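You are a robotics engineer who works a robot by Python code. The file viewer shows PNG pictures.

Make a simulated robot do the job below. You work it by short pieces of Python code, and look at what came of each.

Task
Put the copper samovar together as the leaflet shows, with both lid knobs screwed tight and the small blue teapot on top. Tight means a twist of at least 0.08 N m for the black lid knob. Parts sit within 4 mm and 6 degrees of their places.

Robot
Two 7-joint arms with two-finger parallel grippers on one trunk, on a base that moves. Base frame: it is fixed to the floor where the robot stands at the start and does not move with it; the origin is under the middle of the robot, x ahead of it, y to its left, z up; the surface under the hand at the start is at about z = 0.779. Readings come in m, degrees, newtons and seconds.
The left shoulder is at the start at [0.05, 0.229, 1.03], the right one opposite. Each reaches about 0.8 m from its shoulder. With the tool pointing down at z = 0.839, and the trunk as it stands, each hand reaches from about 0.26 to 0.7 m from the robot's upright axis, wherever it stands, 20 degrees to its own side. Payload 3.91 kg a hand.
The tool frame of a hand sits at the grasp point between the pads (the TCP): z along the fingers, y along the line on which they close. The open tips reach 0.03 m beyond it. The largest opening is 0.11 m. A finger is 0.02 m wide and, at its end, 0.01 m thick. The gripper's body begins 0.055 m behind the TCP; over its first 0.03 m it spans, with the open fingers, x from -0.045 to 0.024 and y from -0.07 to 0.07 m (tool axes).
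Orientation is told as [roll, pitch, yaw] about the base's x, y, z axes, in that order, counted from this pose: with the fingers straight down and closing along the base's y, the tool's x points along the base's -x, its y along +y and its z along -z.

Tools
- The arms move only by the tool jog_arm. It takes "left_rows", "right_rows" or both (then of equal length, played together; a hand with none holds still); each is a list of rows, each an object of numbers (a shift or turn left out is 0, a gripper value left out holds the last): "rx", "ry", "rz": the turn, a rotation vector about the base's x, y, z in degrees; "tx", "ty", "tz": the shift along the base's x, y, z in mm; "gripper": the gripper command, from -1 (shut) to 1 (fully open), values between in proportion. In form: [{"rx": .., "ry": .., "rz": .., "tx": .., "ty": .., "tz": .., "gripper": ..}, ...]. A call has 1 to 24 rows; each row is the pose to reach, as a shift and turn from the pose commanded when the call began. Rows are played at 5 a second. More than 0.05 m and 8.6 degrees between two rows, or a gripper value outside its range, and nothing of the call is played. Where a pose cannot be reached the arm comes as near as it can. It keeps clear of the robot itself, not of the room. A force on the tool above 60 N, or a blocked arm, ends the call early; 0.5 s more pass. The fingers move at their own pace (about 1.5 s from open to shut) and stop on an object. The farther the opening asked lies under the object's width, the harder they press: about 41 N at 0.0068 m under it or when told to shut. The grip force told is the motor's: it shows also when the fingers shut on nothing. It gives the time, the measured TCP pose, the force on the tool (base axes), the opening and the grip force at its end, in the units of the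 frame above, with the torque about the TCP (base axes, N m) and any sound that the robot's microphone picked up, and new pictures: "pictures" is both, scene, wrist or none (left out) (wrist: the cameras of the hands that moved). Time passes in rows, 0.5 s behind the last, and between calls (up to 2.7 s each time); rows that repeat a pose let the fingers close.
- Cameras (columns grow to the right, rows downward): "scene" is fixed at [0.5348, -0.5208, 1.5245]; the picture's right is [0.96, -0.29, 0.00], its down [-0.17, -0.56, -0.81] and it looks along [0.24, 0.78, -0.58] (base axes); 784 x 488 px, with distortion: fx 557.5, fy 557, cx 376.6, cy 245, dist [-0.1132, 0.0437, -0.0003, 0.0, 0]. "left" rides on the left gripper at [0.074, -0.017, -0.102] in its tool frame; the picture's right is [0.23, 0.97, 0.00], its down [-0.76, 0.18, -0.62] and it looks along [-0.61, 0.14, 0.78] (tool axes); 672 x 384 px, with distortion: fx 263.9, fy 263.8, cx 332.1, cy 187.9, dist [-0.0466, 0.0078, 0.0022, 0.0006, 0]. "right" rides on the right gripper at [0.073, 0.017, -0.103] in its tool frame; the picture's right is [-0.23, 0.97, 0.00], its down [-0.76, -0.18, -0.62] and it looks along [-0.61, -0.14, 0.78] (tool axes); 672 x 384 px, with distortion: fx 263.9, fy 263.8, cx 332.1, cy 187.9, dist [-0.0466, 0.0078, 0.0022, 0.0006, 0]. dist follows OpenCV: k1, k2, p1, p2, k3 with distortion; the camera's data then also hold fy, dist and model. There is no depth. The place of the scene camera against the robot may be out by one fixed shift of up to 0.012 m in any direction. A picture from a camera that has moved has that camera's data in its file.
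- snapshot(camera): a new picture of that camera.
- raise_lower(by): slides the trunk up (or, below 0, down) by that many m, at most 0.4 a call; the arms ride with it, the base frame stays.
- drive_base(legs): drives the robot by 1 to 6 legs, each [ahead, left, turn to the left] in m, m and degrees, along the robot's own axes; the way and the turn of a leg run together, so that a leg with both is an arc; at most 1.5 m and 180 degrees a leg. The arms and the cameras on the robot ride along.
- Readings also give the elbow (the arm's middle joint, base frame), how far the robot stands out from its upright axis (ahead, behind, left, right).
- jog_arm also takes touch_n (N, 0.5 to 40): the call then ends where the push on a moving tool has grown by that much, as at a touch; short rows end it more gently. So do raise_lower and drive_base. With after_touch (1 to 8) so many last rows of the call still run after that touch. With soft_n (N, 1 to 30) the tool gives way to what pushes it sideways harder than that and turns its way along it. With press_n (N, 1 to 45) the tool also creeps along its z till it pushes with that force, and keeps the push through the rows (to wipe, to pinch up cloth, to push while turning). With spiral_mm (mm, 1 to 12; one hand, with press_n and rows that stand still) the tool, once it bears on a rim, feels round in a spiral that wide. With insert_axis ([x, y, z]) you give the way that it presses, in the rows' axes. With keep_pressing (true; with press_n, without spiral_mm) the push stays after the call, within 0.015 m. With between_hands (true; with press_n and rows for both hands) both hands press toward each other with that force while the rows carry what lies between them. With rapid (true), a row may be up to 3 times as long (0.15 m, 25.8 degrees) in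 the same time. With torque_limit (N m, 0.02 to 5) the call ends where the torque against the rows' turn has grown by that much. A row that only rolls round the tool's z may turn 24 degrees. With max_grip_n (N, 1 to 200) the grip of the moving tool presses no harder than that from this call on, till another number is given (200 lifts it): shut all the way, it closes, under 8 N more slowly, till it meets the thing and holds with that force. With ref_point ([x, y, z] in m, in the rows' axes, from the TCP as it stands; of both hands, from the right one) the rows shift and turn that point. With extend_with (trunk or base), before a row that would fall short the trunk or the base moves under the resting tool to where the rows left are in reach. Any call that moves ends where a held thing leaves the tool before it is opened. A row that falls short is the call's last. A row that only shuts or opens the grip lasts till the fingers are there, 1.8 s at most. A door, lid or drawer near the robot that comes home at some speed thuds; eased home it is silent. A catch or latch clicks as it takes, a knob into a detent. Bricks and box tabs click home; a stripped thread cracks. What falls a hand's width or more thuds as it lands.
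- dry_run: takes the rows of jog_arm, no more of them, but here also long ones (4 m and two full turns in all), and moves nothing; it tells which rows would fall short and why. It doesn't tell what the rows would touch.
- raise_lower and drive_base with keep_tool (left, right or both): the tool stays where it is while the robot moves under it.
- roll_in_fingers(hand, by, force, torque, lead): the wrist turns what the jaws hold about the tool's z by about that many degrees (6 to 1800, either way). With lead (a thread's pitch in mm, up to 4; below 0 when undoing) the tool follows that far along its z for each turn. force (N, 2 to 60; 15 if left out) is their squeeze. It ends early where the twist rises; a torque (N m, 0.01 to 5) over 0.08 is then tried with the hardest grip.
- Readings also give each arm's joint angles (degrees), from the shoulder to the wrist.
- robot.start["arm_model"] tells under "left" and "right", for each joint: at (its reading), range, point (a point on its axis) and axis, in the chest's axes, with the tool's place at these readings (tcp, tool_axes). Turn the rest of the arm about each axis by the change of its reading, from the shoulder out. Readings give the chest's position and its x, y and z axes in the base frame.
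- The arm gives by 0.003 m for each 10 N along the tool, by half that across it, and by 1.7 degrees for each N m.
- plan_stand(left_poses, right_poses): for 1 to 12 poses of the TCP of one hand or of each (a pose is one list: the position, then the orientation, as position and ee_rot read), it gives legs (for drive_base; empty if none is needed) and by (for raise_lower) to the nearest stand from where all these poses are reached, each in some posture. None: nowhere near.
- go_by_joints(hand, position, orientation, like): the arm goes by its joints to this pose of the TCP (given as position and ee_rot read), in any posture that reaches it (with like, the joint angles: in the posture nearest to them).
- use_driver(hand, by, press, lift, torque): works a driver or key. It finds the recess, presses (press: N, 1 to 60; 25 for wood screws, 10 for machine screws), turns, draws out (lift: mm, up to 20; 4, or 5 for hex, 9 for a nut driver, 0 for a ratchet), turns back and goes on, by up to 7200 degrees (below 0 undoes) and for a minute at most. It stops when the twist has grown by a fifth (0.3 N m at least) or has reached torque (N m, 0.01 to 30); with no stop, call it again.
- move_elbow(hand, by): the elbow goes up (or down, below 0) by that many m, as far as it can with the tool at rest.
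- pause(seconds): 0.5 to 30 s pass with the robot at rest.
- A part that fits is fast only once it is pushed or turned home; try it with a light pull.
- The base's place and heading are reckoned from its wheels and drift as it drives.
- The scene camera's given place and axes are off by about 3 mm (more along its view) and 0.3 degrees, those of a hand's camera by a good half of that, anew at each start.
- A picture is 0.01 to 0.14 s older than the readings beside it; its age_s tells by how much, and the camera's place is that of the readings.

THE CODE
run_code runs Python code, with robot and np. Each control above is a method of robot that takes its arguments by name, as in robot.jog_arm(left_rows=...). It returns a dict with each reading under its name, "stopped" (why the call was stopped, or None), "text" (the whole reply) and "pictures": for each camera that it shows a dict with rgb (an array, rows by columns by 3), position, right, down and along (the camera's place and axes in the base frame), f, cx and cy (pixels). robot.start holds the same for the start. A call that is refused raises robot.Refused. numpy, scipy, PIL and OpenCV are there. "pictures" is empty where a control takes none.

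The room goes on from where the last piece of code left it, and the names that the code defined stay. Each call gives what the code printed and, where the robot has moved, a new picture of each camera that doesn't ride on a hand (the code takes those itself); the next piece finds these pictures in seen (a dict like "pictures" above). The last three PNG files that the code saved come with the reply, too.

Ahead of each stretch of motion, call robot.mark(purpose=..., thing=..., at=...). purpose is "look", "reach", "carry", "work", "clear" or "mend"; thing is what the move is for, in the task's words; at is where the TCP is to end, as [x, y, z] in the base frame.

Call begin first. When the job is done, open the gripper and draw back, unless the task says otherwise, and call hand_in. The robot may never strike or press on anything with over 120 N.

Request:
begin()

```text
The code runs in /workdir/runs/start0.
time_s: 0.0
left_position: [0.3518, 0.2244, 1.1682]
left_ee_rot: [0.0, 0.0, 0.1]
left_force: [0.4, 0.2, -0.1]
left_moment: [0.04, 0.03, 0.03]
left_grip_width: 0.1097
left_grasp_force: 0.0
left_joint angles: [-12.8, 143.9, 46.4, 93.9, 145.2, -102.0, 39.7]
left_elbow: [0.1237, 0.3999, 1.2784]
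right_position: [0.4078, -0.0903, 1.1127]
right_ee_rot: [0.0, -0.1, -0.1]
right_force: [-0.3, -0.2, 0.4]
right_moment: [-0.01, 0.02, -0.02]
right_grip_width: 0.11
right_grasp_force: 0.1
right_joint angles: [122.3, 25.3, -83.0, 87.2, -60.1, 110.6, -110.6]
right_elbow: [0.2937, -0.3436, 1.1854]
trunk travel left (down, up): [-0.25, 0.253]
robot x, y, heading: [-0.0025, -0.0, 0.2]
stands out: [0.452, 0.295, 0.475, 0.407]
chest position: [-0.0013, -0.0001, 1.0296]
chest axes: [[1.0, 0.0, 0.0], [0.0, 1.0, 0.0], [0.0, 0.0, 1.0]]
at 0 s; pictures: scene
```

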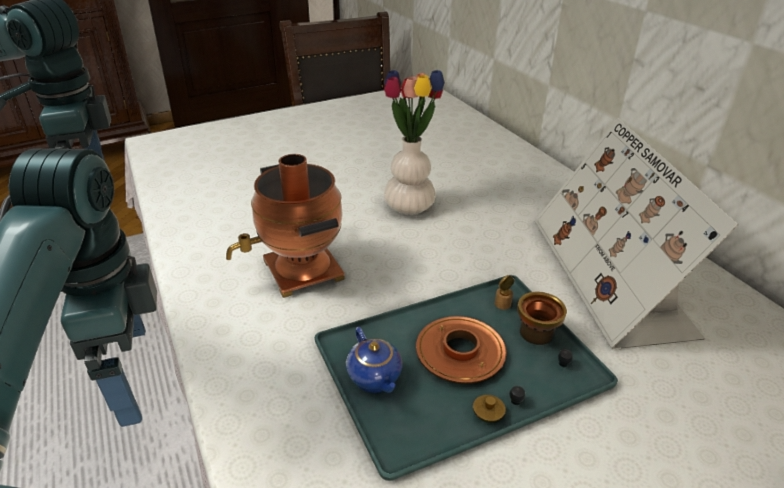

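```python
from PIL import Image
import cv2, json
print(robot.start.keys())
print(json.dumps(robot.start['arm_model'],default=str))
P={}
for c in ['scene','left','right']:
    r=robot.snapshot(camera=c)
    p=r['pictures'][c]; P[c]=p
    print(c,{k:v for k,v in p.items() if k!='rgb'})
im=Image.fromarray(P['scene']['rgb'])
im.crop((520,105,760,355)).resize((1200,1250),Image.LANCZOS).save('leaf.png')
Image.fromarray(P['left']['rgb']).resize((1344,768),Image.LANCZOS).save('l.png')
Image.fromarray(P['right']['rgb']).resize((1344,768),Image.LANCZOS).save('r.png')
```

```text
dict_keys(['stopped', 'text', 'time_s', 'left_position', 'left_ee_rot', 'left_force', 'left_moment', 'left_grip_width', 'left_grasp_force', 'left_joint angles', 'left_elbow', 'right_position', 'right_ee_rot', 'right_force', 'right_moment', 'right_grip_width', 'right_grasp_force', 'right_joint angles', 'right_elbow', 'trunk travel left (down, up)', 'robot x, y, heading', 'stands out', 'chest position', 'chest axes', 'pictures', 'arm_model'])
{"left": {"at": [-12.84, 143.88, 46.42, 93.93, 145.24, -102.0, 39.74], "range": [[-66.0, 170.0], [-23.0, 147.0], [-147.0, 147.0], [2.0, 144.0], [-164.0, 164.0], [-115.0, 115.0], [-172.0, 172.0]], "point": [[0.05, 0.1646, 0.0], [0.05, 0.229, 0.0], [0.0667, 0.2838, 0.0732], [0.121, 0.4001, 0.2494], [0.1979, 0.3511, 0.2855], [0.3515, 0.2238, 0.328], [0.3516, 0.2238, 0.273]], "axis": [[0.0, -1.0, 0.0], [0.975, 0.0, -0.2222], [-0.1795, -0.5895, -0.7875], [0.6159, 0.5569, -0.5573], [-0.753, 0.6241, -0.2085], [-0.6381, -0.7699, -0.0004], [-0.0008, 0.0001, 1.0]], "slides": [false, false, false, false, false, false, false], "tcp": [0.3517, 0.2238, 0.138], "tool_axes": [[-1.0, -0.0015, -0.0008], [-0.0015, 1.0, -0.0001], [0.0008, -0.0001, -1.0]]}, "right": {"at": [122.31, 25.26,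 -83.0, 87.17, -60.12, 110.65, -110.62], "range": [[-66.0, 170.0], [-23.0, 147.0], [-147.0, 147.0], [2.0, 144.0], [-164.0, 164.0], [-115.0, 115.0], [-172.0, 172.0]], "point": [[0.05, -0.1646, 0.0], [0.05, -0.229, 0.0], [0.1211, -0.2687, 0.045], [0.2928, -0.3433, 0.1564], [0.3395, -0.2687, 0.1996], [0.4068, -0.0901, 0.2716], [0.4069, -0.0901, 0.2166]], "axis": [[0.0, -1.0, 0.0], [0.5345, 0.0, -0.8452], [0.7644, -0.4267, 0.4834], [-0.5745, -0.1102, 0.8111], [0.3302, 0.8755, 0.3529], [-0.9356, 0.353, -0.0004], [0.0005, 0.0001, -1.0]], "slides": [false, false, false, false, false, false, false], "tcp": [0.4069, -0.0901, 0.0816], "tool_axes": [[-1.0, 0.001, -0.0005], [0.001, 1.0, 0.0001], [0.0005, 0.0001, -1.0]]}}
scene {'position': array([ 0.5348, -0.5208,  1.5245]), 'right': array([ 0.9563, -0.2925,  0.    ]), 'down': array([-0.1709, -0.5587, -0.8116]), 'along': array([ 0.2373,  0.7761, -0.5842]), 'f': 557.5, 'cx': 376.6, 'cy': 245.0, 'fy': 557.0, 'dist': array([-0.1132,  0.0437, -0.0003,  0.    ,  0.    ]), 'model': 'radial', 'age_s': 0.103}
left {'position': array([0.2789, 0.2071, 1.2698]), 'right': array([-2.289e-01,  9.735e-01, -6.000e-04]), 'down': array([0.7613, 0.1794, 0.6232]), 'along': array([ 0.6067,  0.1421, -0.7821]), 'f': 263.9, 'cx': 332.1, 'cy': 187.9, 'fy': 263.8, 'dist': array([-0.0466,  0.0078,  0.0022,  0.0006,  0.    ]), 'model': 'radial', 'age_s': 0.051}
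right {'position': array([ 0.3362, -0.0746,  1.2151]), 'right': array([ 2.287e-01,  9.735e-01, -1.000e-04]), 'down': array([ 0.7606, -0.1786,  0.6241]), 'along': array([ 0.6075, -0.1427, -0.7813]), 'f': 263.9, 'cx': 332.1, 'cy': 187.9, 'fy': 263.8, 'dist': array([-0.0466,  0.0078,  0.0022,  0.0006,  0.    ]), 'model': 'radial', 'age_s': 0.048}
at 0 s; pictures: leaf.png, l.png, r.png
```

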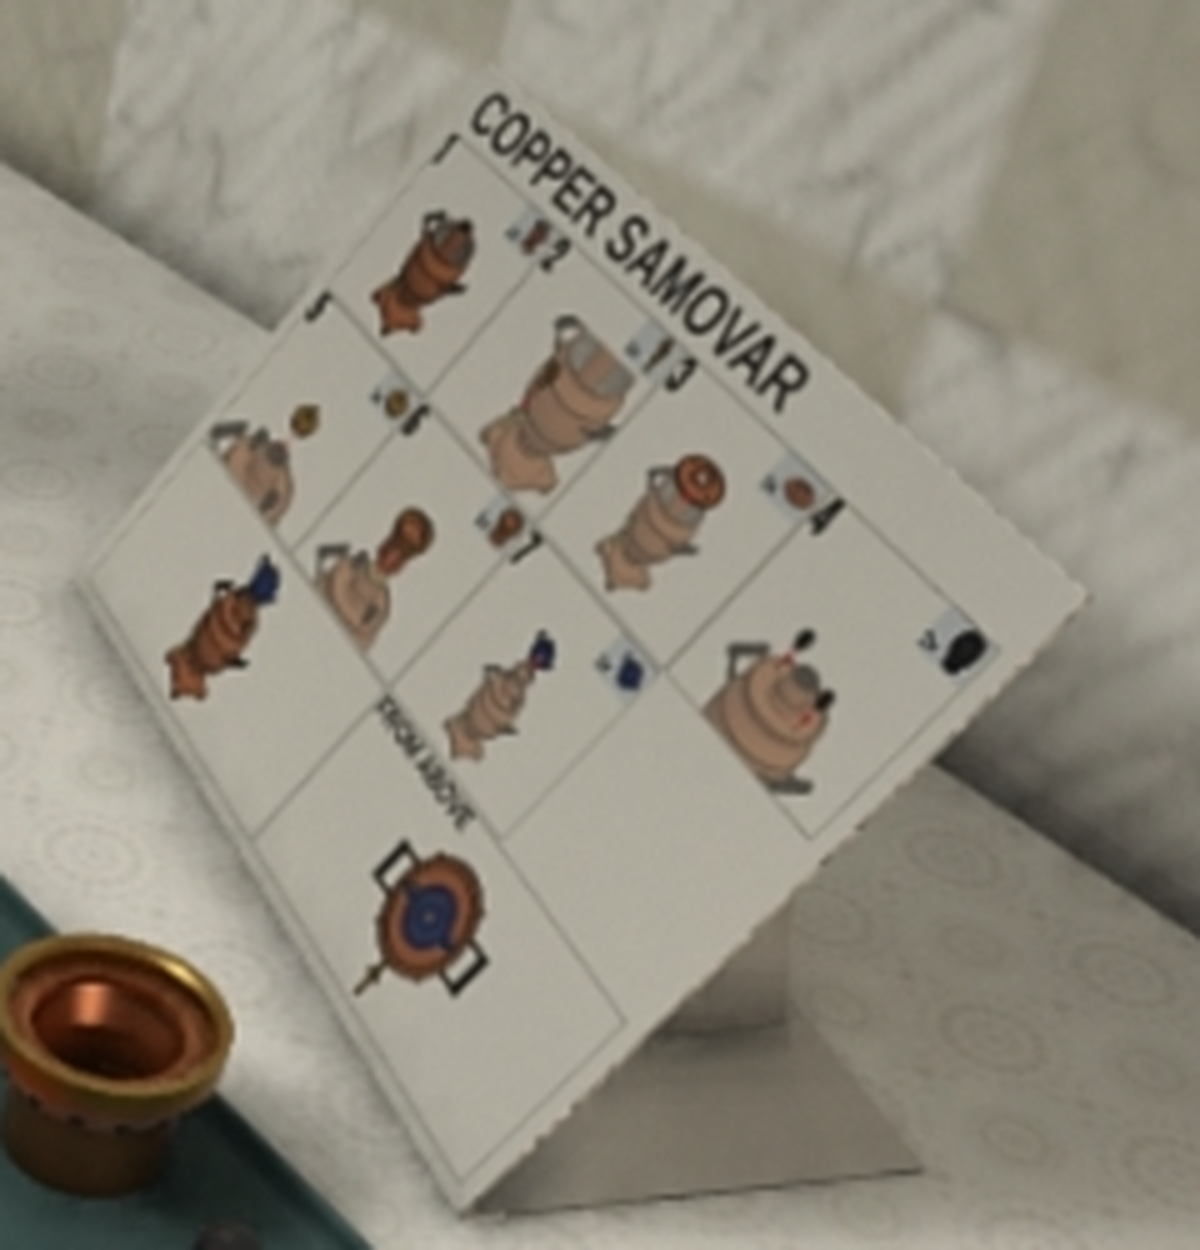

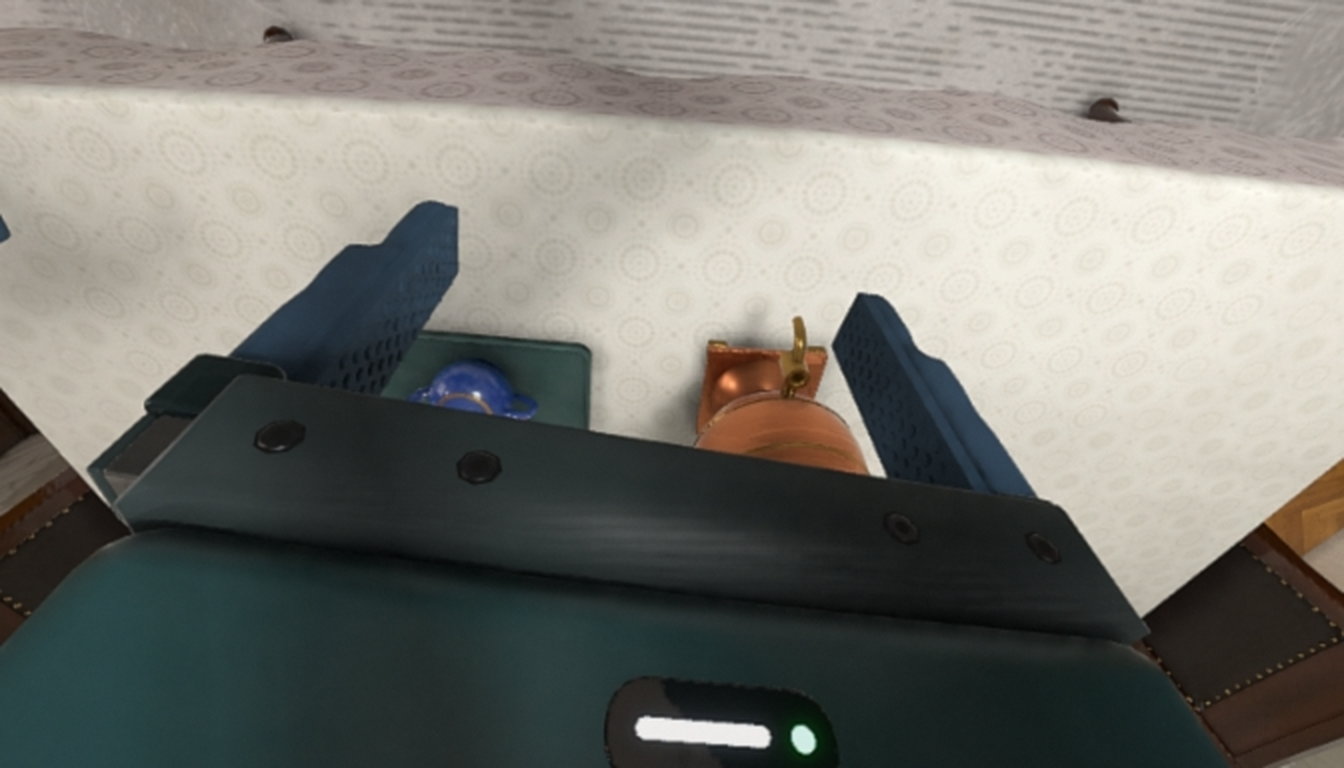

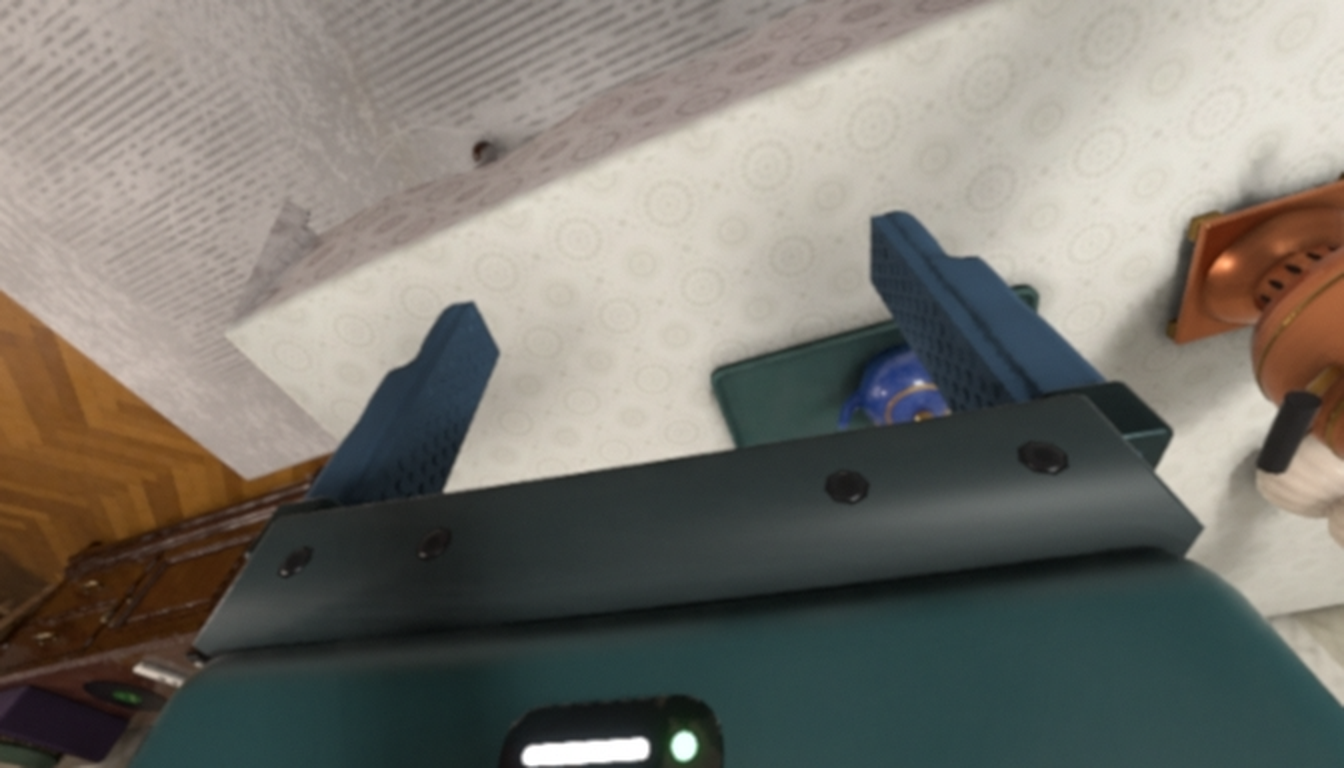

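```python
from scipy.spatial.transform import Rotation as Rot
def K(p): return np.array([[p['f'],0,p['cx']],[0,p['fy'],p['cy']],[0,0,1.]])
def Rc(p): return np.array([p['right'],p['down'],p['along']])
def ray(p,u,v):
    n=cv2.undistortPointsIter(np.array([[[u,v]]],float),K(p),np.array(p['dist'],float),None,None,(3,100,1e-10))[0,0]
    d=Rc(p).T@np.array([n[0],n[1],1.]); return d/np.linalg.norm(d)
def onz(p,u,v,z):
    d=ray(p,u,v); o=np.array(p['position']); return o+d*(z-o[2])/d[2]
def proj(p,X):
    X=np.atleast_2d(np.array(X,float)); Xc=(X-np.array(p['position']))@Rc(p).T
    uv,_=cv2.projectPoints(Xc,np.zeros(3),np.zeros(3),K(p),np.array(p['dist'],float)); return uv[:,0]
def tri(obs):
    A=np.zeros((3,3));b=np.zeros(3)
    for p,u,v in obs:
        d=ray(p,u,v);M=np.eye(3)-np.outer(d,d);A+=M;b+=M@np.array(p['position'])
    X=np.linalg.solve(A,b)
    return X,[np.round(proj(p,X)[0]-[u,v],1) for p,u,v in obs]
def avg(cam,n=6):
    ps=[robot.snapshot(camera=cam)['pictures'][cam] for i in range(n)]
    p=dict(ps[-1]); p['rgb']=np.clip(np.mean([q['rgb'].astype(float) for q in ps],0)+.5,0,255).astype(np.uint8); return p
from PIL import ImageDraw
def zoom(p,box,s,name,grid=10,pts=None,gain=1.0,gamma=1.0):
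    a=p['rgb'].astype(float)/255
    a=np.clip(gain*a**gamma,0,1)
    im=Image.fromarray((a*255).astype(np.uint8)).crop(box); im=im.resize((im.width*s,im.height*s),Image.BICUBIC)
    d=ImageDraw.Draw(im)
    if grid:
        for u in range((box[0]//grid+1)*grid,box[2],grid):
            x=(u-box[0]+.5)*s; d.line([(x,0),(x,8)],fill=(255,0,0)); d.text((x+2,8),str(u),fill=(255,0,0))
        for v in range((box[1]//grid+1)*grid,box[3],grid):
            y=(v-box[1]+.5)*s; d.line([(0,y),(8,y)],fill=(255,0,0)); d.text((10,y-5),str(v),fill=(255,0,0))
        for u in range((box[0]//grid+1)*grid,box[2],grid):
            for v in range((box[1]//grid+1)*grid,box[3],grid):
                x=(u-box[0]+.5)*s;y=(v-box[1]+.5)*s; d.point([(x,y),(x+1,y),(x,y+1),(x+1,y+1)],fill=(255,0,255))
    if pts is not None:
        for u,v in pts:
            x=(u-box[0]+.5)*s;y=(v-box[1]+.5)*s; d.ellipse([x-1.2,y-1.2,x+1.2,y+1.2],fill=(0,255,0))
    if name: im.save(name)
    return im
S0=avg('scene',12); L0=avg('left',4); R0=avg('right',4)
src=np.float32([[520+492/5,105+62/5],[520+1090/5,105+595/5],[520+463/5,105+1212/5],[520+74/5,105+580/5]])-0.5
H=cv2.getPerspectiveTransform(src,np.float32([[0,0],[1400,0],[1400,1150],[0,1150]]))
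Image.fromarray(cv2.warpPerspective(S0['rgb'],H,(1400,1150),flags=cv2.INTER_CUBIC)).save('leaf.png')
zoom(S0,(310,260,630,480),4,'tray.png',20,gamma=0.8)
zoom(S0,(215,140,365,305),7,'body.png',10,gamma=0.8)
```

```text
at 0 s; pictures: leaf.png, tray.png, body.png
```

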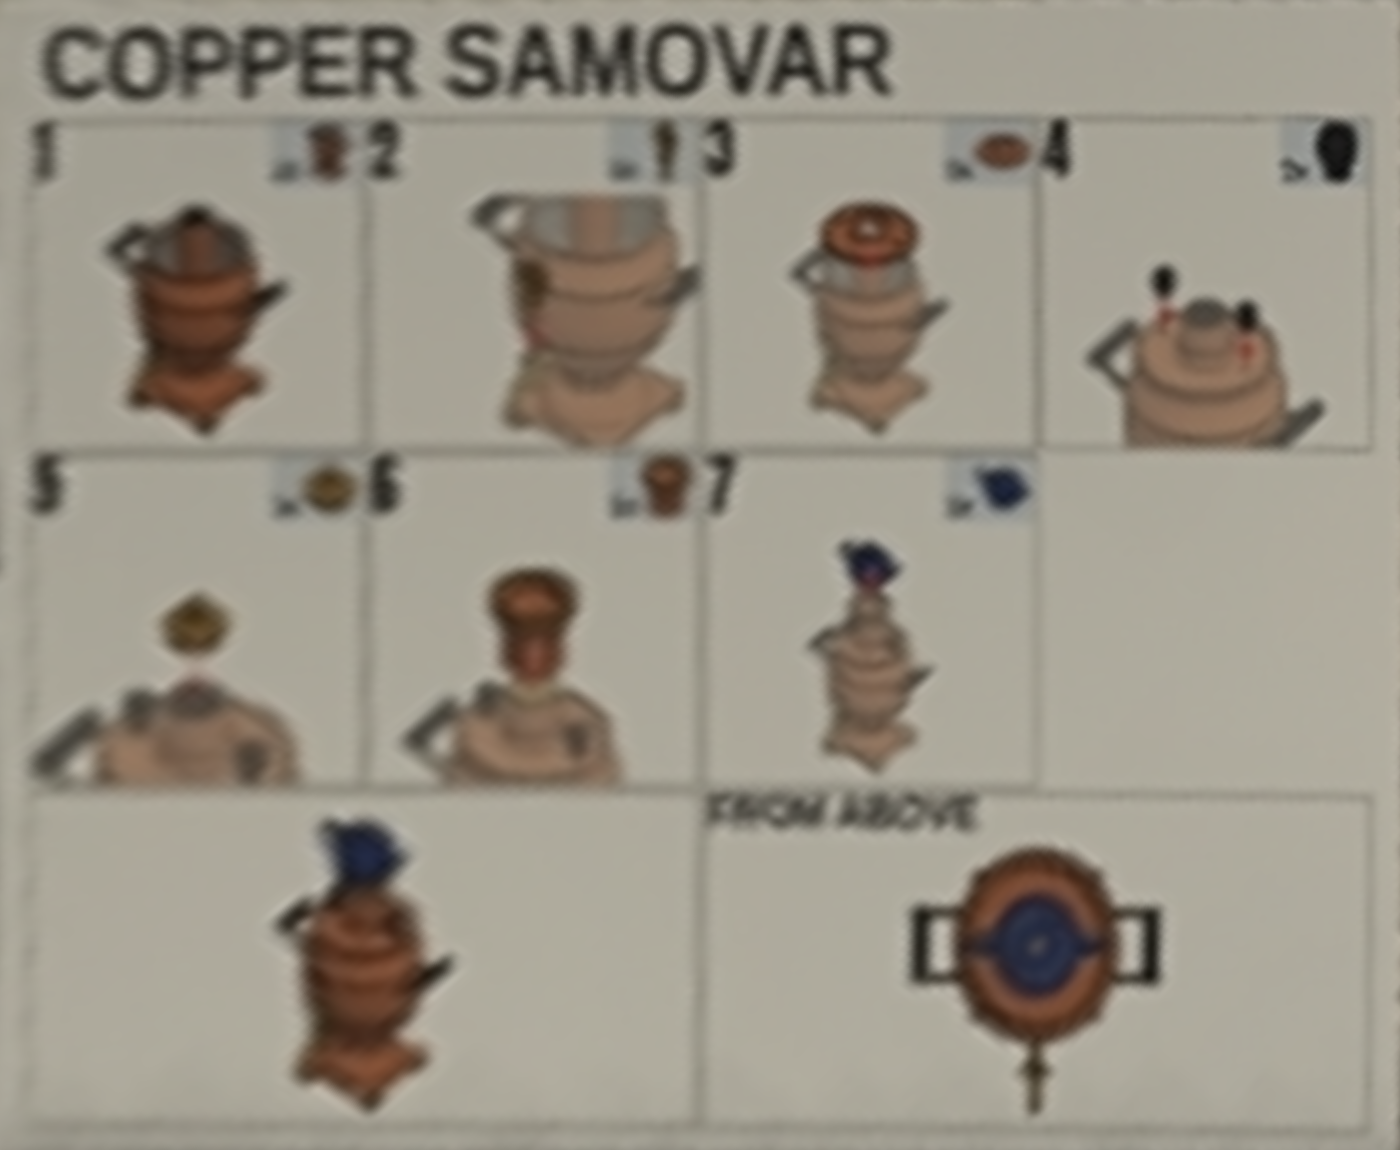

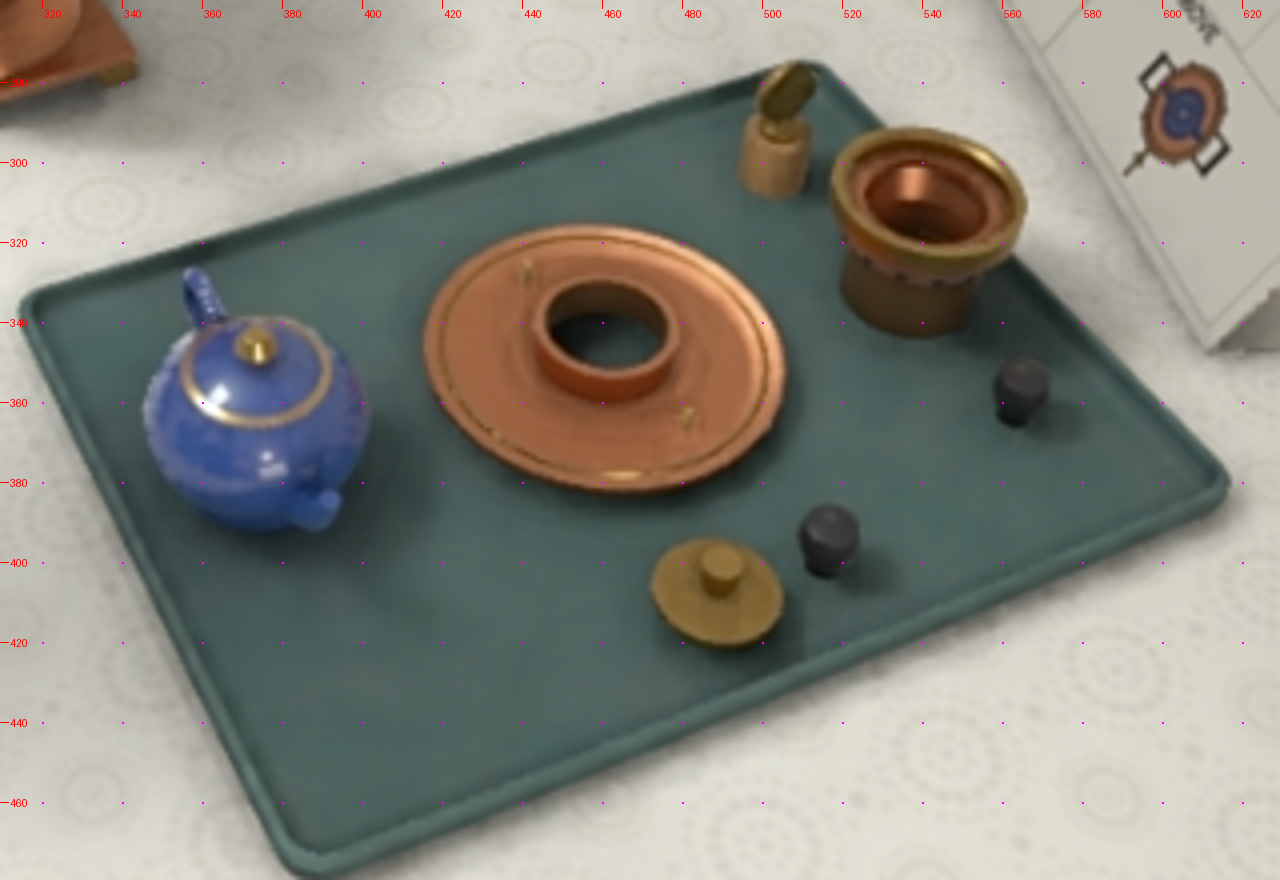

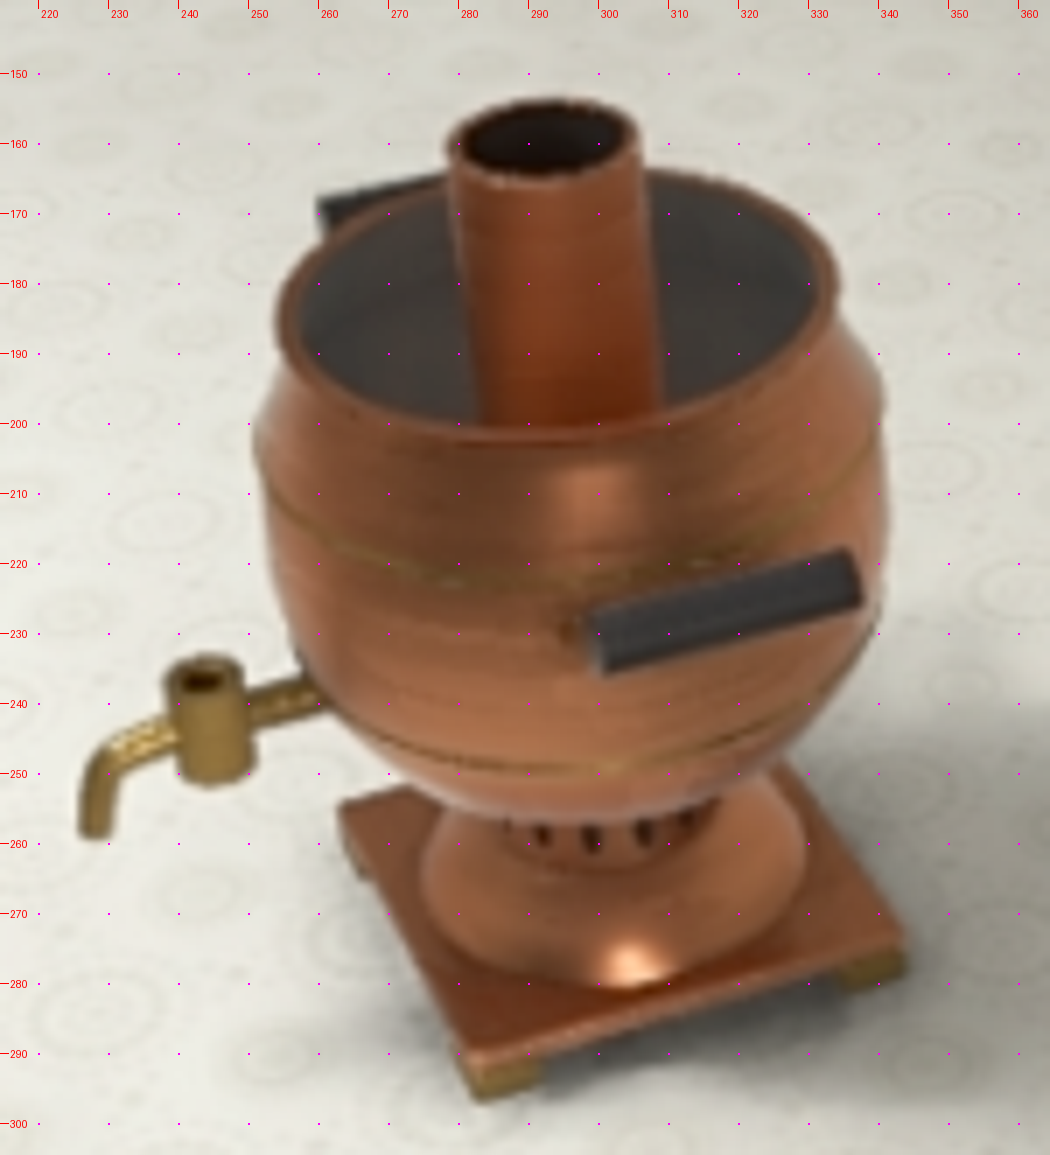

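```python
np.set_printoptions(precision=4,suppress=True)
for n,u,v,z in [('tray c1',315,337,.789),('tray c2',512,275,.789),('tray c3',616,381,.789),('tray c4',387,478,.789),
 ('teapot knob',373,345,.85),('lid collar',461,341,.81),('lid rim',461,349,.79),('stud1',441,327,.80),('stud2',481,364,.80),('cap',489,407,.795),('knobA',516,394,.80),('knobB',565,356,.80),
 ('crown stand',536,332,.785),('key stand',503,303,.785),('leaf bl',535,221,.78),('leaf br',612.5,347,.78),
 ('foot1',283,297,.779),('foot2',344,279,.779),('foot3',266,265,.779),('vase',411,205,.779)]:
    print(n,onz(S0,u,v,z))
print(tri([(S0,244,236.5),(L0,397.5,188),]))
zoom(L0,(330,140,450,240),9,'l.png',10,gamma=.8)
zoom(R0,(560,60,672,280),5,'r.png',10,gamma=.8)
zoom(S0,(480,265,580,375),11,'tray.png',10,gamma=.7)
```

```text
tray c1 [0.64   0.2116 0.789 ]
tray c2 [1.0756 0.2686 0.789 ]
tray c3 [ 1.1101 -0.0475  0.789 ]
tray c4 [ 0.6791 -0.1002  0.789 ]
teapot knob [0.7198 0.1046 0.85  ]
lid collar [0.883  0.1047 0.81  ]
lid rim [0.8846 0.1038 0.79  ]
stud1 [0.8671 0.1578 0.8   ]
stud2 [0.8986 0.0521 0.8   ]
cap [ 0.8735 -0.0324  0.795 ]
knobA [ 0.9252 -0.0255  0.8   ]
knobB [1.049  0.0232 0.8   ]
crown stand [1.0402 0.1052 0.785 ]
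key stand [1.0184 0.1981 0.785 ]
leaf bl [1.2387 0.451  0.78  ]
leaf br [1.1611 0.0298 0.78  ]
foot1 [0.6026 0.352  0.779 ]
foot2 [0.7358 0.3721 0.779 ]
foot3 [0.5841 0.4686 0.779 ]
vase [0.9724 0.6108 0.779 ]
(array([0.5418, 0.3906, 0.9077]), [array([-2. ,  3.4]), array([1.2, 4.1])])
at 0 s; pictures: l.png, r.png, tray.png
```

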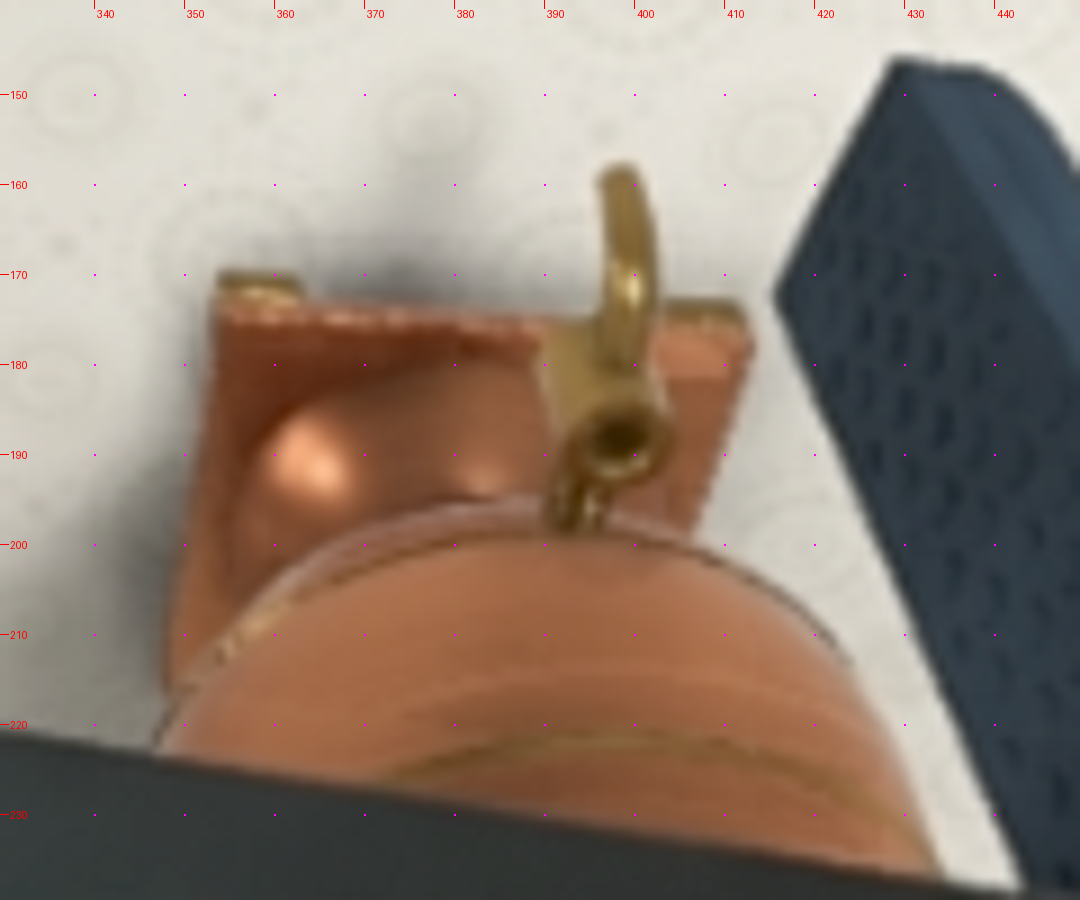

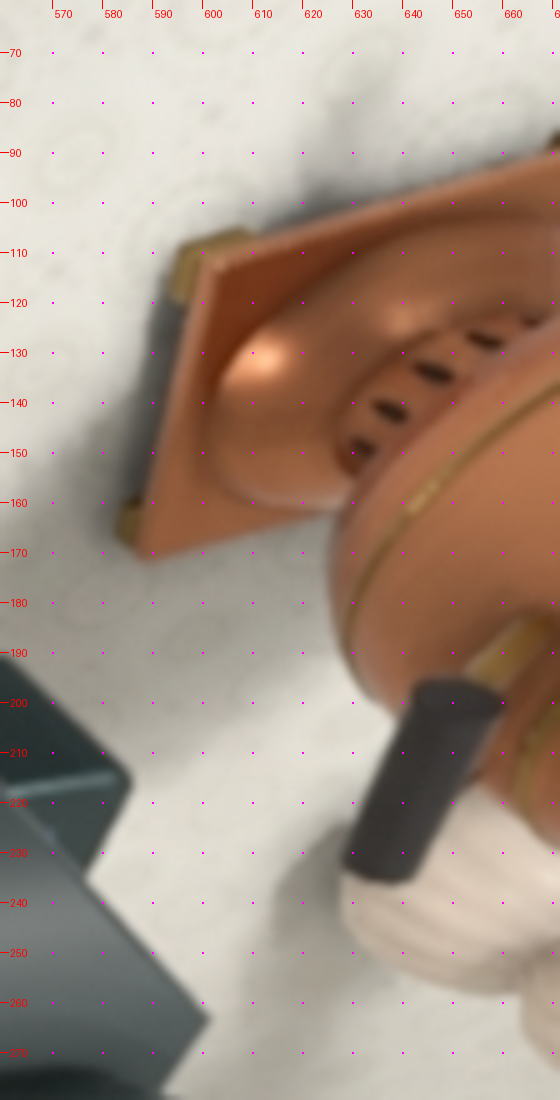

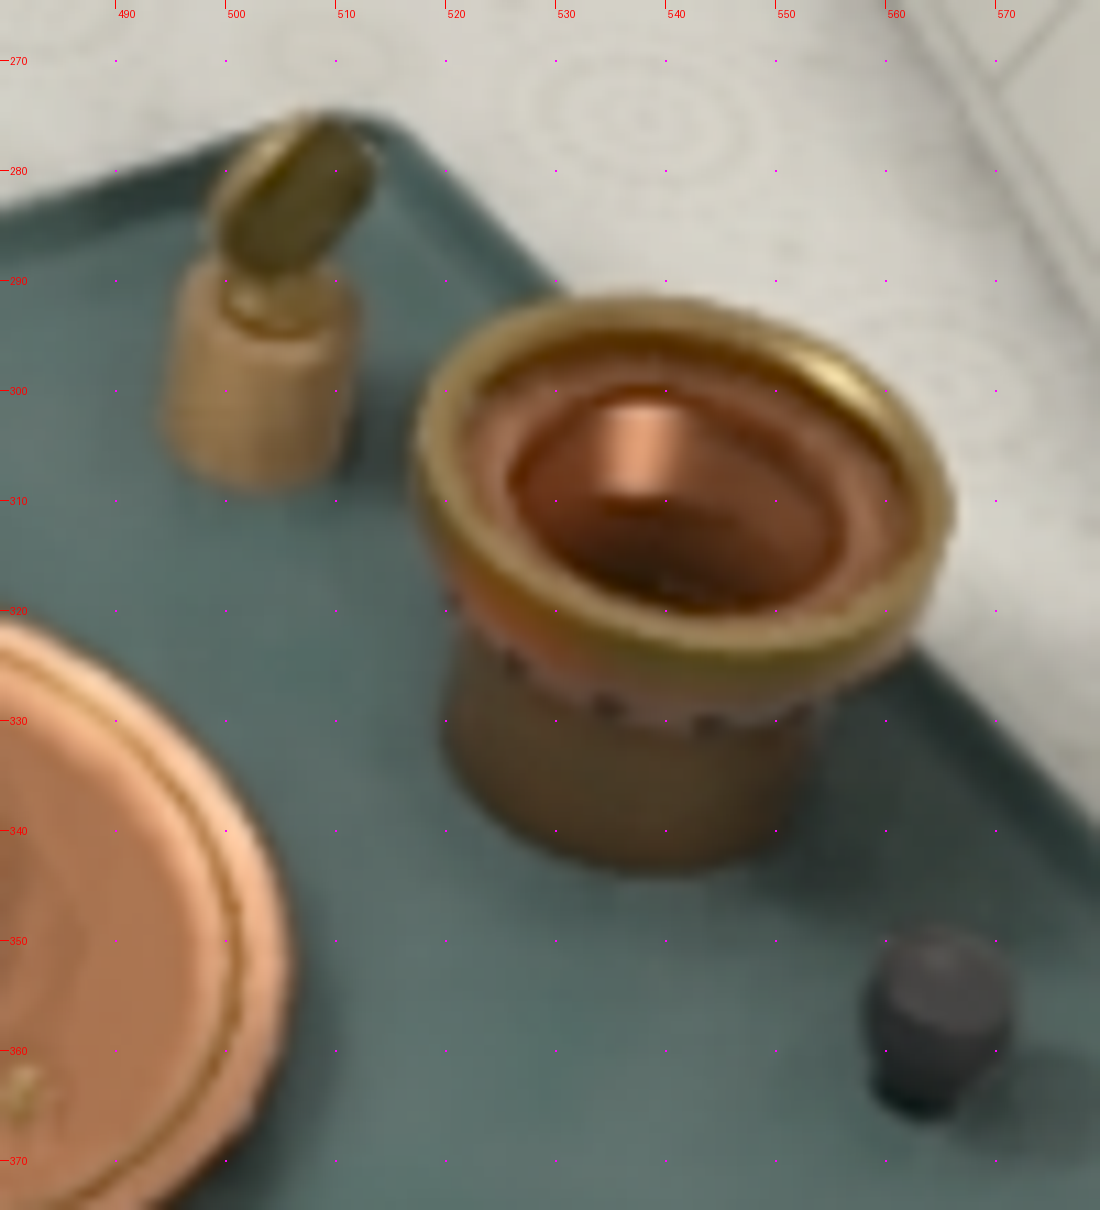

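```python
for p,u,v in [(S0,125,141),(S0,150,270),(S0,180,380),(S0,207,485),(S0,440,91),(L0,5,43),(L0,335,61),(L0,668,94),(R0,115,167),(R0,300,84),(R0,490,2)]:
    print(onz(p,u,v,.779))
print('floor things',onz(L0,138,17,0),onz(L0,551,55,0),onz(R0,242,76,0))
def show(r):
    print(r['text'])
for name,kw in [('key R',dict(right_poses=[[1.02,.2,.84,0,0,0]])),('key L',dict(left_poses=[[1.02,.2,.84,0,0,0]])),
  ('all R',dict(right_poses=[[1.02,.2,.84,0,0,0],[1.05,.02,.82,0,0,0],[.65,.41,1.15,0,0,0],[.54,.39,.95,0,0,0]])),
  ('all L',dict(left_poses=[[1.02,.2,.84,0,0,0],[1.05,.02,.82,0,0,0],[.65,.41,1.15,0,0,0],[.54,.39,.95,0,0,0]])),
  ('far',dict(right_poses=[[1.25,.2,.84,0,0,0]]))]:
    try:
        r=robot.plan_stand(**kw); print(name,r['text'])
    except Exception as e: print(name,e)
```

```text
[0.2342 1.2503 0.779 ]
[0.335 0.525 0.779]
[0.3932 0.1849 0.779 ]
[ 0.4255 -0.0319  0.779 ]
[1.3579 1.3522 0.779 ]
[ 0.4745 -0.3301  0.779 ]
[0.3841 0.2366 0.779 ]
[0.2808 0.8758 0.779 ]
[ 0.5192 -0.5743  0.779 ]
[ 0.4533 -0.1556  0.779 ]
[0.4031 0.1343 0.779 ]
floor things [ 0.558  -0.5617  0.    ] [0.2872 1.2225 0.    ] [ 0.5672 -0.5412  0.    ]
key R legs: None
by: None
key L legs: None
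by: None
all R legs: None
by: None
all L legs: None
by: None
far legs: None
by: None
at 0 s; pictures: scene
```

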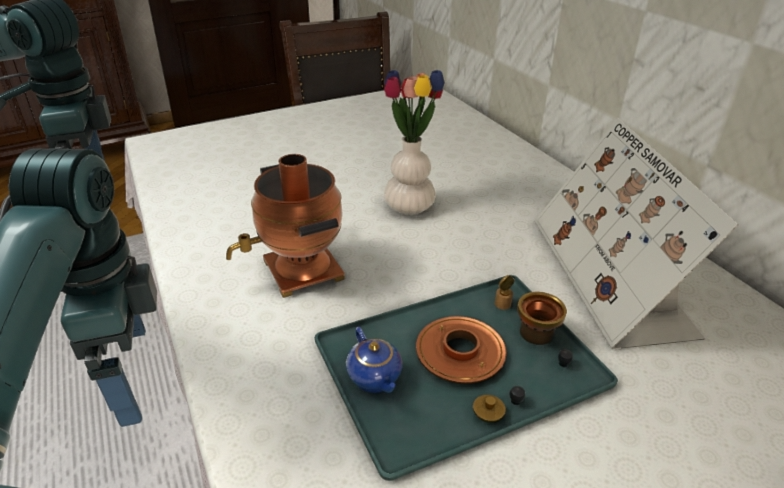

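```python
import time
nT=np.array([np.cos(np.radians(9)),np.sin(np.radians(9))])
def ps(**kw):
    r=robot.plan_stand(**kw); legs=r['legs']
    if legs is None: return None
    x=y=h=0
    for a,l,t in legs:
        x+=a*np.cos(np.radians(h))-l*np.sin(np.radians(h)); y+=a*np.sin(np.radians(h))+l*np.cos(np.radians(h)); h+=t
    return legs,r['by'],'dist to edge %.3f'%(0.418-nT@[x,y])
t=time.time()
for x in [.75,.8,.85,.9,.95,1.0]:
    print(x,'R',ps(right_poses=[[x,.1,.83,0,0,0]]),'L',ps(left_poses=[[x,.1,.83,0,0,0]]),round(time.time()-t,1))
for pit in [-20,-35,-50,-70]:
    print(pit,'R',ps(right_poses=[[1.02,.2,.84,0,pit,0]]),'L',ps(left_poses=[[1.02,.2,.84,0,pit,0]]),round(time.time()-t,1))
```

```text
0.75 R ([[0.075, 0.0, 0.0], [0.0, 0.0, 60.0]], 0.0, 'dist to edge 0.344') L ([[0.075, 0.0, 0.0], [0.0, 0.0, -60.0]], 0.0, 'dist to edge 0.344') 2.0
0.8 R ([[0.075, 0.15, 0.0], [0.0, 0.0, 60.0]], 0.0, 'dist to edge 0.320') L ([[0.075, 0.0, 0.0], [0.0, 0.0, -60.0]], 0.0, 'dist to edge 0.344') 3.7
0.85 R ([[0.15, 0.0, 0.0], [0.0, 0.0, 90.0]], 0.0, 'dist to edge 0.270') L ([[0.15, 0.075, 0.0], [0.0, 0.0, -90.0]], 0.0, 'dist to edge 0.258') 5.5
0.9 R ([[0.15, 0.0, 0.0], [0.0, 0.0, 90.0]], 0.0, 'dist to edge 0.270') L ([[0.15, 0.15, 0.0], [0.0, 0.0, -90.0]], 0.0, 'dist to edge 0.246') 7.2
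0.95 R ([[0.15, 0.0, 0.0], [0.0, 0.0, 90.0]], 0.0, 'dist to edge 0.270') L ([[0.15, 0.15, 0.0], [0.0, 0.0, -90.0]], 0.0, 'dist to edge 0.246') 9.0
1.0 R None L None 10.8
-20 R None L None 12.3
-35 R ([[0.15, 0.075, 0.0], [0.0, 0.0, 90.0]], 0.0, 'dist to edge 0.258') L ([[0.15, 0.15, 0.0], [0.0, 0.0, -90.0]], 0.0, 'dist to edge 0.246') 14.1
-50 R ([[0.15, 0.075, 0.0], [0.0, 0.0, 90.0]], 0.0, 'dist to edge 0.258') L ([[0.15, 0.15, 0.0], [0.0, 0.0, -90.0]], 0.0, 'dist to edge 0.246') 16.1
-70 R ([[0.15, 0.075, 0.0], [0.0, 0.0, 90.0]], 0.0, 'dist to edge 0.258') L ([[0.15, 0.15, 0.0], [0.0, 0.0, -90.0]], 0.0, 'dist to edge 0.246') 18.0
at 0 s; pictures: scene
```

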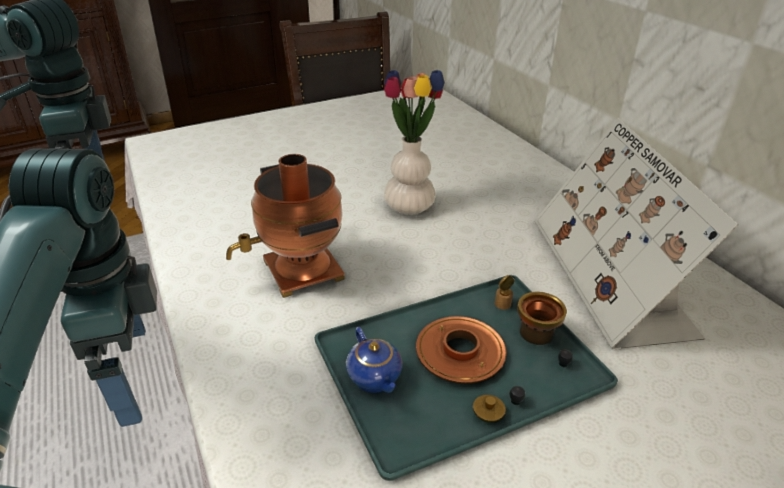

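```python
tT=np.array([-nT[1],nT[0]])
def tab(a,s): return (0.418+a)*nT+s*tT
for s in [-0.3,0.6,0.75,0.9]:
  for a in [0.57,0.59,0.61]:
    q=tab(a,s)
    print(s,a,'R',ps(right_poses=[[q[0],q[1],.83,0,0,0]]),'L',ps(left_poses=[[q[0],q[1],.83,0,0,0]]))
```

```text
-0.3 0.57 R None L ([[0.825, -0.825, 0.0]], 0.0, 'dist to edge -0.268')
-0.3 0.59 R None L ([[0.825, -0.825, 0.0]], 0.0, 'dist to edge -0.268')
-0.3 0.61 R None L ([[0.825, -0.825, 0.0]], 0.0, 'dist to edge -0.268')
0.6 0.57 R None L None
0.6 0.59 R None L None
0.6 0.61 R None L None
0.75 0.57 R None L None
0.75 0.59 R None L None
0.75 0.61 R None L None
0.9 0.57 R None L None
0.9 0.59 R None L None
0.9 0.61 R None L None
at 0 s; pictures: scene
```

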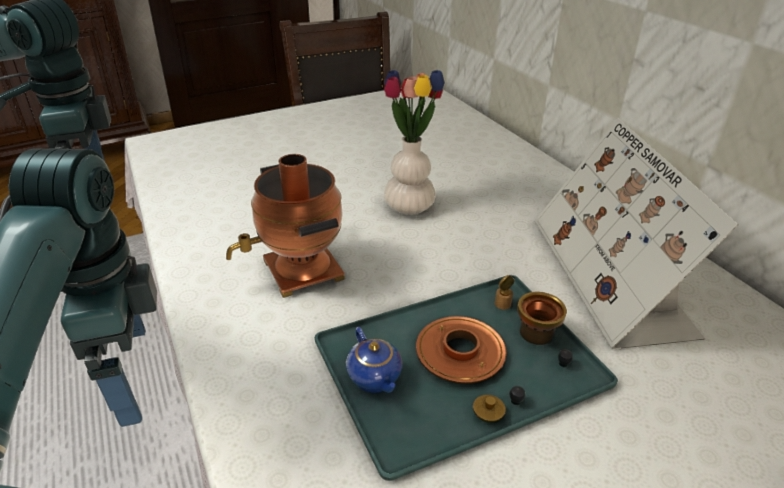

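```python
from scipy.optimize import least_squares
AM=robot.start['arm_model']
R0T=np.diag([-1.,1,-1])
def eul2R(e): return Rot.from_euler('xyz',e,degrees=True).as_matrix()@R0T
def R2eul(R): return Rot.from_matrix(R@R0T).as_euler('xyz',degrees=True)
def rod(a,t):
    Kx=np.array([[0,-a[2],a[1]],[a[2],0,-a[0]],[-a[1],a[0],0]]); return np.eye(3)+np.sin(t)*Kx+(1-np.cos(t))*Kx@Kx
for h in AM:
    m=AM[h]; m['_ax']=np.array(m['axis'])/np.linalg.norm(m['axis'],axis=1)[:,None]; m['_pt']=np.array(m['point'])
def fk(h,q):
    m=AM[h]; R=np.eye(3); t=np.zeros(3); pts=[]
    for i in range(7):
        pts.append(R@m['_pt'][i]+t)
        Ri=rod(m['_ax'][i],np.radians(q[i]-m['at'][i])); ti=m['_pt'][i]-Ri@m['_pt'][i]
        t=R@ti+t; R=R@Ri
    return R@np.array(m['tcp'])+t, R@np.array(m['tool_axes']).T, np.array(pts)
for h in AM:
    p,R,pts=fk(h,AM[h]['at']); print(h,np.linalg.norm(pts[3]-pts[1]),np.linalg.norm(pts[5]-pts[3]),np.linalg.norm(p-pts[5]))
    for e in [2,10,20,30,40,60]:
        q=list(AM[h]['at']); q[3]=e; p,R,pts=fk(h,q); print(e,np.linalg.norm(pts[5]-pts[1]))
    print(fk(h,np.zeros(7)))
```

```text
left 0.3106711605540495 0.30064913104813723 0.19000010526312874
2 0.6106184553489316
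10 0.6111739488055096
20 0.6076832894439533
30 0.5995690688913908
40 0.5868930940385748
60 0.5482761493947338
(array([ 0.0501,  0.229 , -0.8   ]), array([[-1.    ,  0.0002,  0.0002],
       [ 0.0002,  1.    , -0.0002],
       [-0.0002, -0.0002, -1.    ]]), array([[ 0.05  ,  0.1646,  0.    ],
       [ 0.05  ,  0.229 ,  0.    ],
       [ 0.05  ,  0.229 , -0.093 ],
       [ 0.07  ,  0.229 , -0.31  ],
       [ 0.05  ,  0.229 , -0.406 ],
       [ 0.05  ,  0.229 , -0.61  ],
       [ 0.0501,  0.229 , -0.665 ]]))
right 0.3106079361510263 0.30062814239521884 0.19000002631578766
2 0.6105305141306855
10 0.6110914889933873
20 0.6076082336652415
30 0.5995019777578436
40 0.5868344670611659
60 0.548235684749369
(array([ 0.0499, -0.2289, -0.7999]), array([[-1.    ,  0.0002, -0.0001],
       [ 0.0002,  1.    , -0.    ],
       [ 0.0001, -0.    , -1.    ]]), array([[ 0.05  , -0.1646,  0.    ],
       [ 0.05  , -0.229 ,  0.    ],
       [ 0.05  , -0.229 , -0.093 ],
       [ 0.07  , -0.2289, -0.31  ],
       [ 0.05  , -0.2289, -0.4059],
       [ 0.05  , -0.229 , -0.6099],
       [ 0.0499, -0.2289, -0.6649]]))
at 0 s; pictures: none, as the robot has not moved
```

```python
def Rz(d): return Rot.from_euler('z',d,degrees=True).as_matrix()
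def forced(x,y,h,rr=0.575):
    out={}
    for hand,sg in (('right',-1),('left',1)):
        L=[]
        for az in (-10,60,115):
            d=np.array([np.cos(np.radians(az)),sg*np.sin(np.radians(az)),0])
            w=np.array([.05,sg*.229,1.03+.0])+rr*d
            tcp=Rz(h)@(w+0.19*d)+[x,y,0]
            R=Rz(h+sg*az)@eul2R([0,-90,0])
            L.append(list(tcp)+list(R2eul(R)))
        out[hand+'_poses']=L
    return out
import warnings; warnings.filterwarnings('ignore')
t=time.time()
for h in (90,):
  for x,y in [(0.15,0.075),(0.15,0.15),(0.225,-0.3),(0.15,0.225),(0.225,-0.225),(0.15,0.3),(0.225,-0.15),(0.15,.375),(0.225,0)]:
    print(h,x,y,'%.3f'%(0.418-nT@[x,y]),ps(**forced(x,y,h)),round(time.time()-t))
```

```text
90 0.15 0.075 0.258 ([[0.15, 0.075, 0.0], [0.0, 0.0, 90.0]], 0.0, 'dist to edge 0.258') 0
90 0.15 0.15 0.246 None 1
90 0.225 -0.3 0.243 None 1
90 0.15 0.225 0.235 None 2
90 0.225 -0.225 0.231 None 2
90 0.15 0.3 0.223 None 2
90 0.225 -0.15 0.219 None 3
90 0.15 0.375 0.211 None 3
90 0.225 0 0.196 None 3
at 0 s; pictures: scene
```

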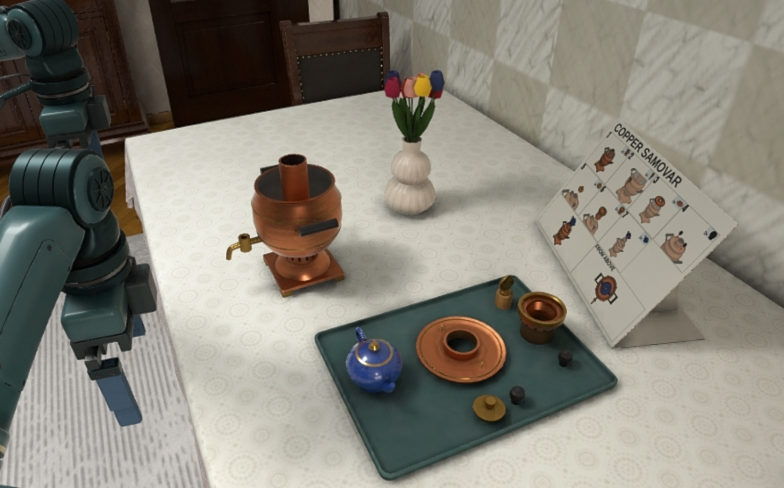

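```python
cands=sorted([(0.418-nT@[x,y],x,y) for x in (0,.075,.15,.225) for y in (0,.075,.15,.225,.3,.375) ])
t=time.time()
for h in (0,30,60,120,-90,-60,-120,180):
    lo,hi=0,len(cands)-1
    def ok(i):
        d,x,y=cands[i]; r=ps(**forced(x,y,h))
        return r is not None and abs(float(r[2].split()[-1])-d)<.002
    while lo<hi:
        m=(lo+hi)//2
        if ok(m): hi=m
        else: lo=m+1
    print(h,'min ok %.3f'%cands[lo][0],'prev %.3f'%cands[max(lo-1,0)][0],round(time.time()-t))
```

```text
0 min ok 0.270 prev 0.258 1
30 min ok 0.297 prev 0.285 3
60 min ok 0.320 prev 0.309 5
120 min ok 0.418 prev 0.406 7
-90 min ok 0.246 prev 0.235 9
-60 min ok 0.285 prev 0.270 10
-120 min ok 0.418 prev 0.406 12
180 min ok 0.418 prev 0.406 13
at 0 s; pictures: scene
```

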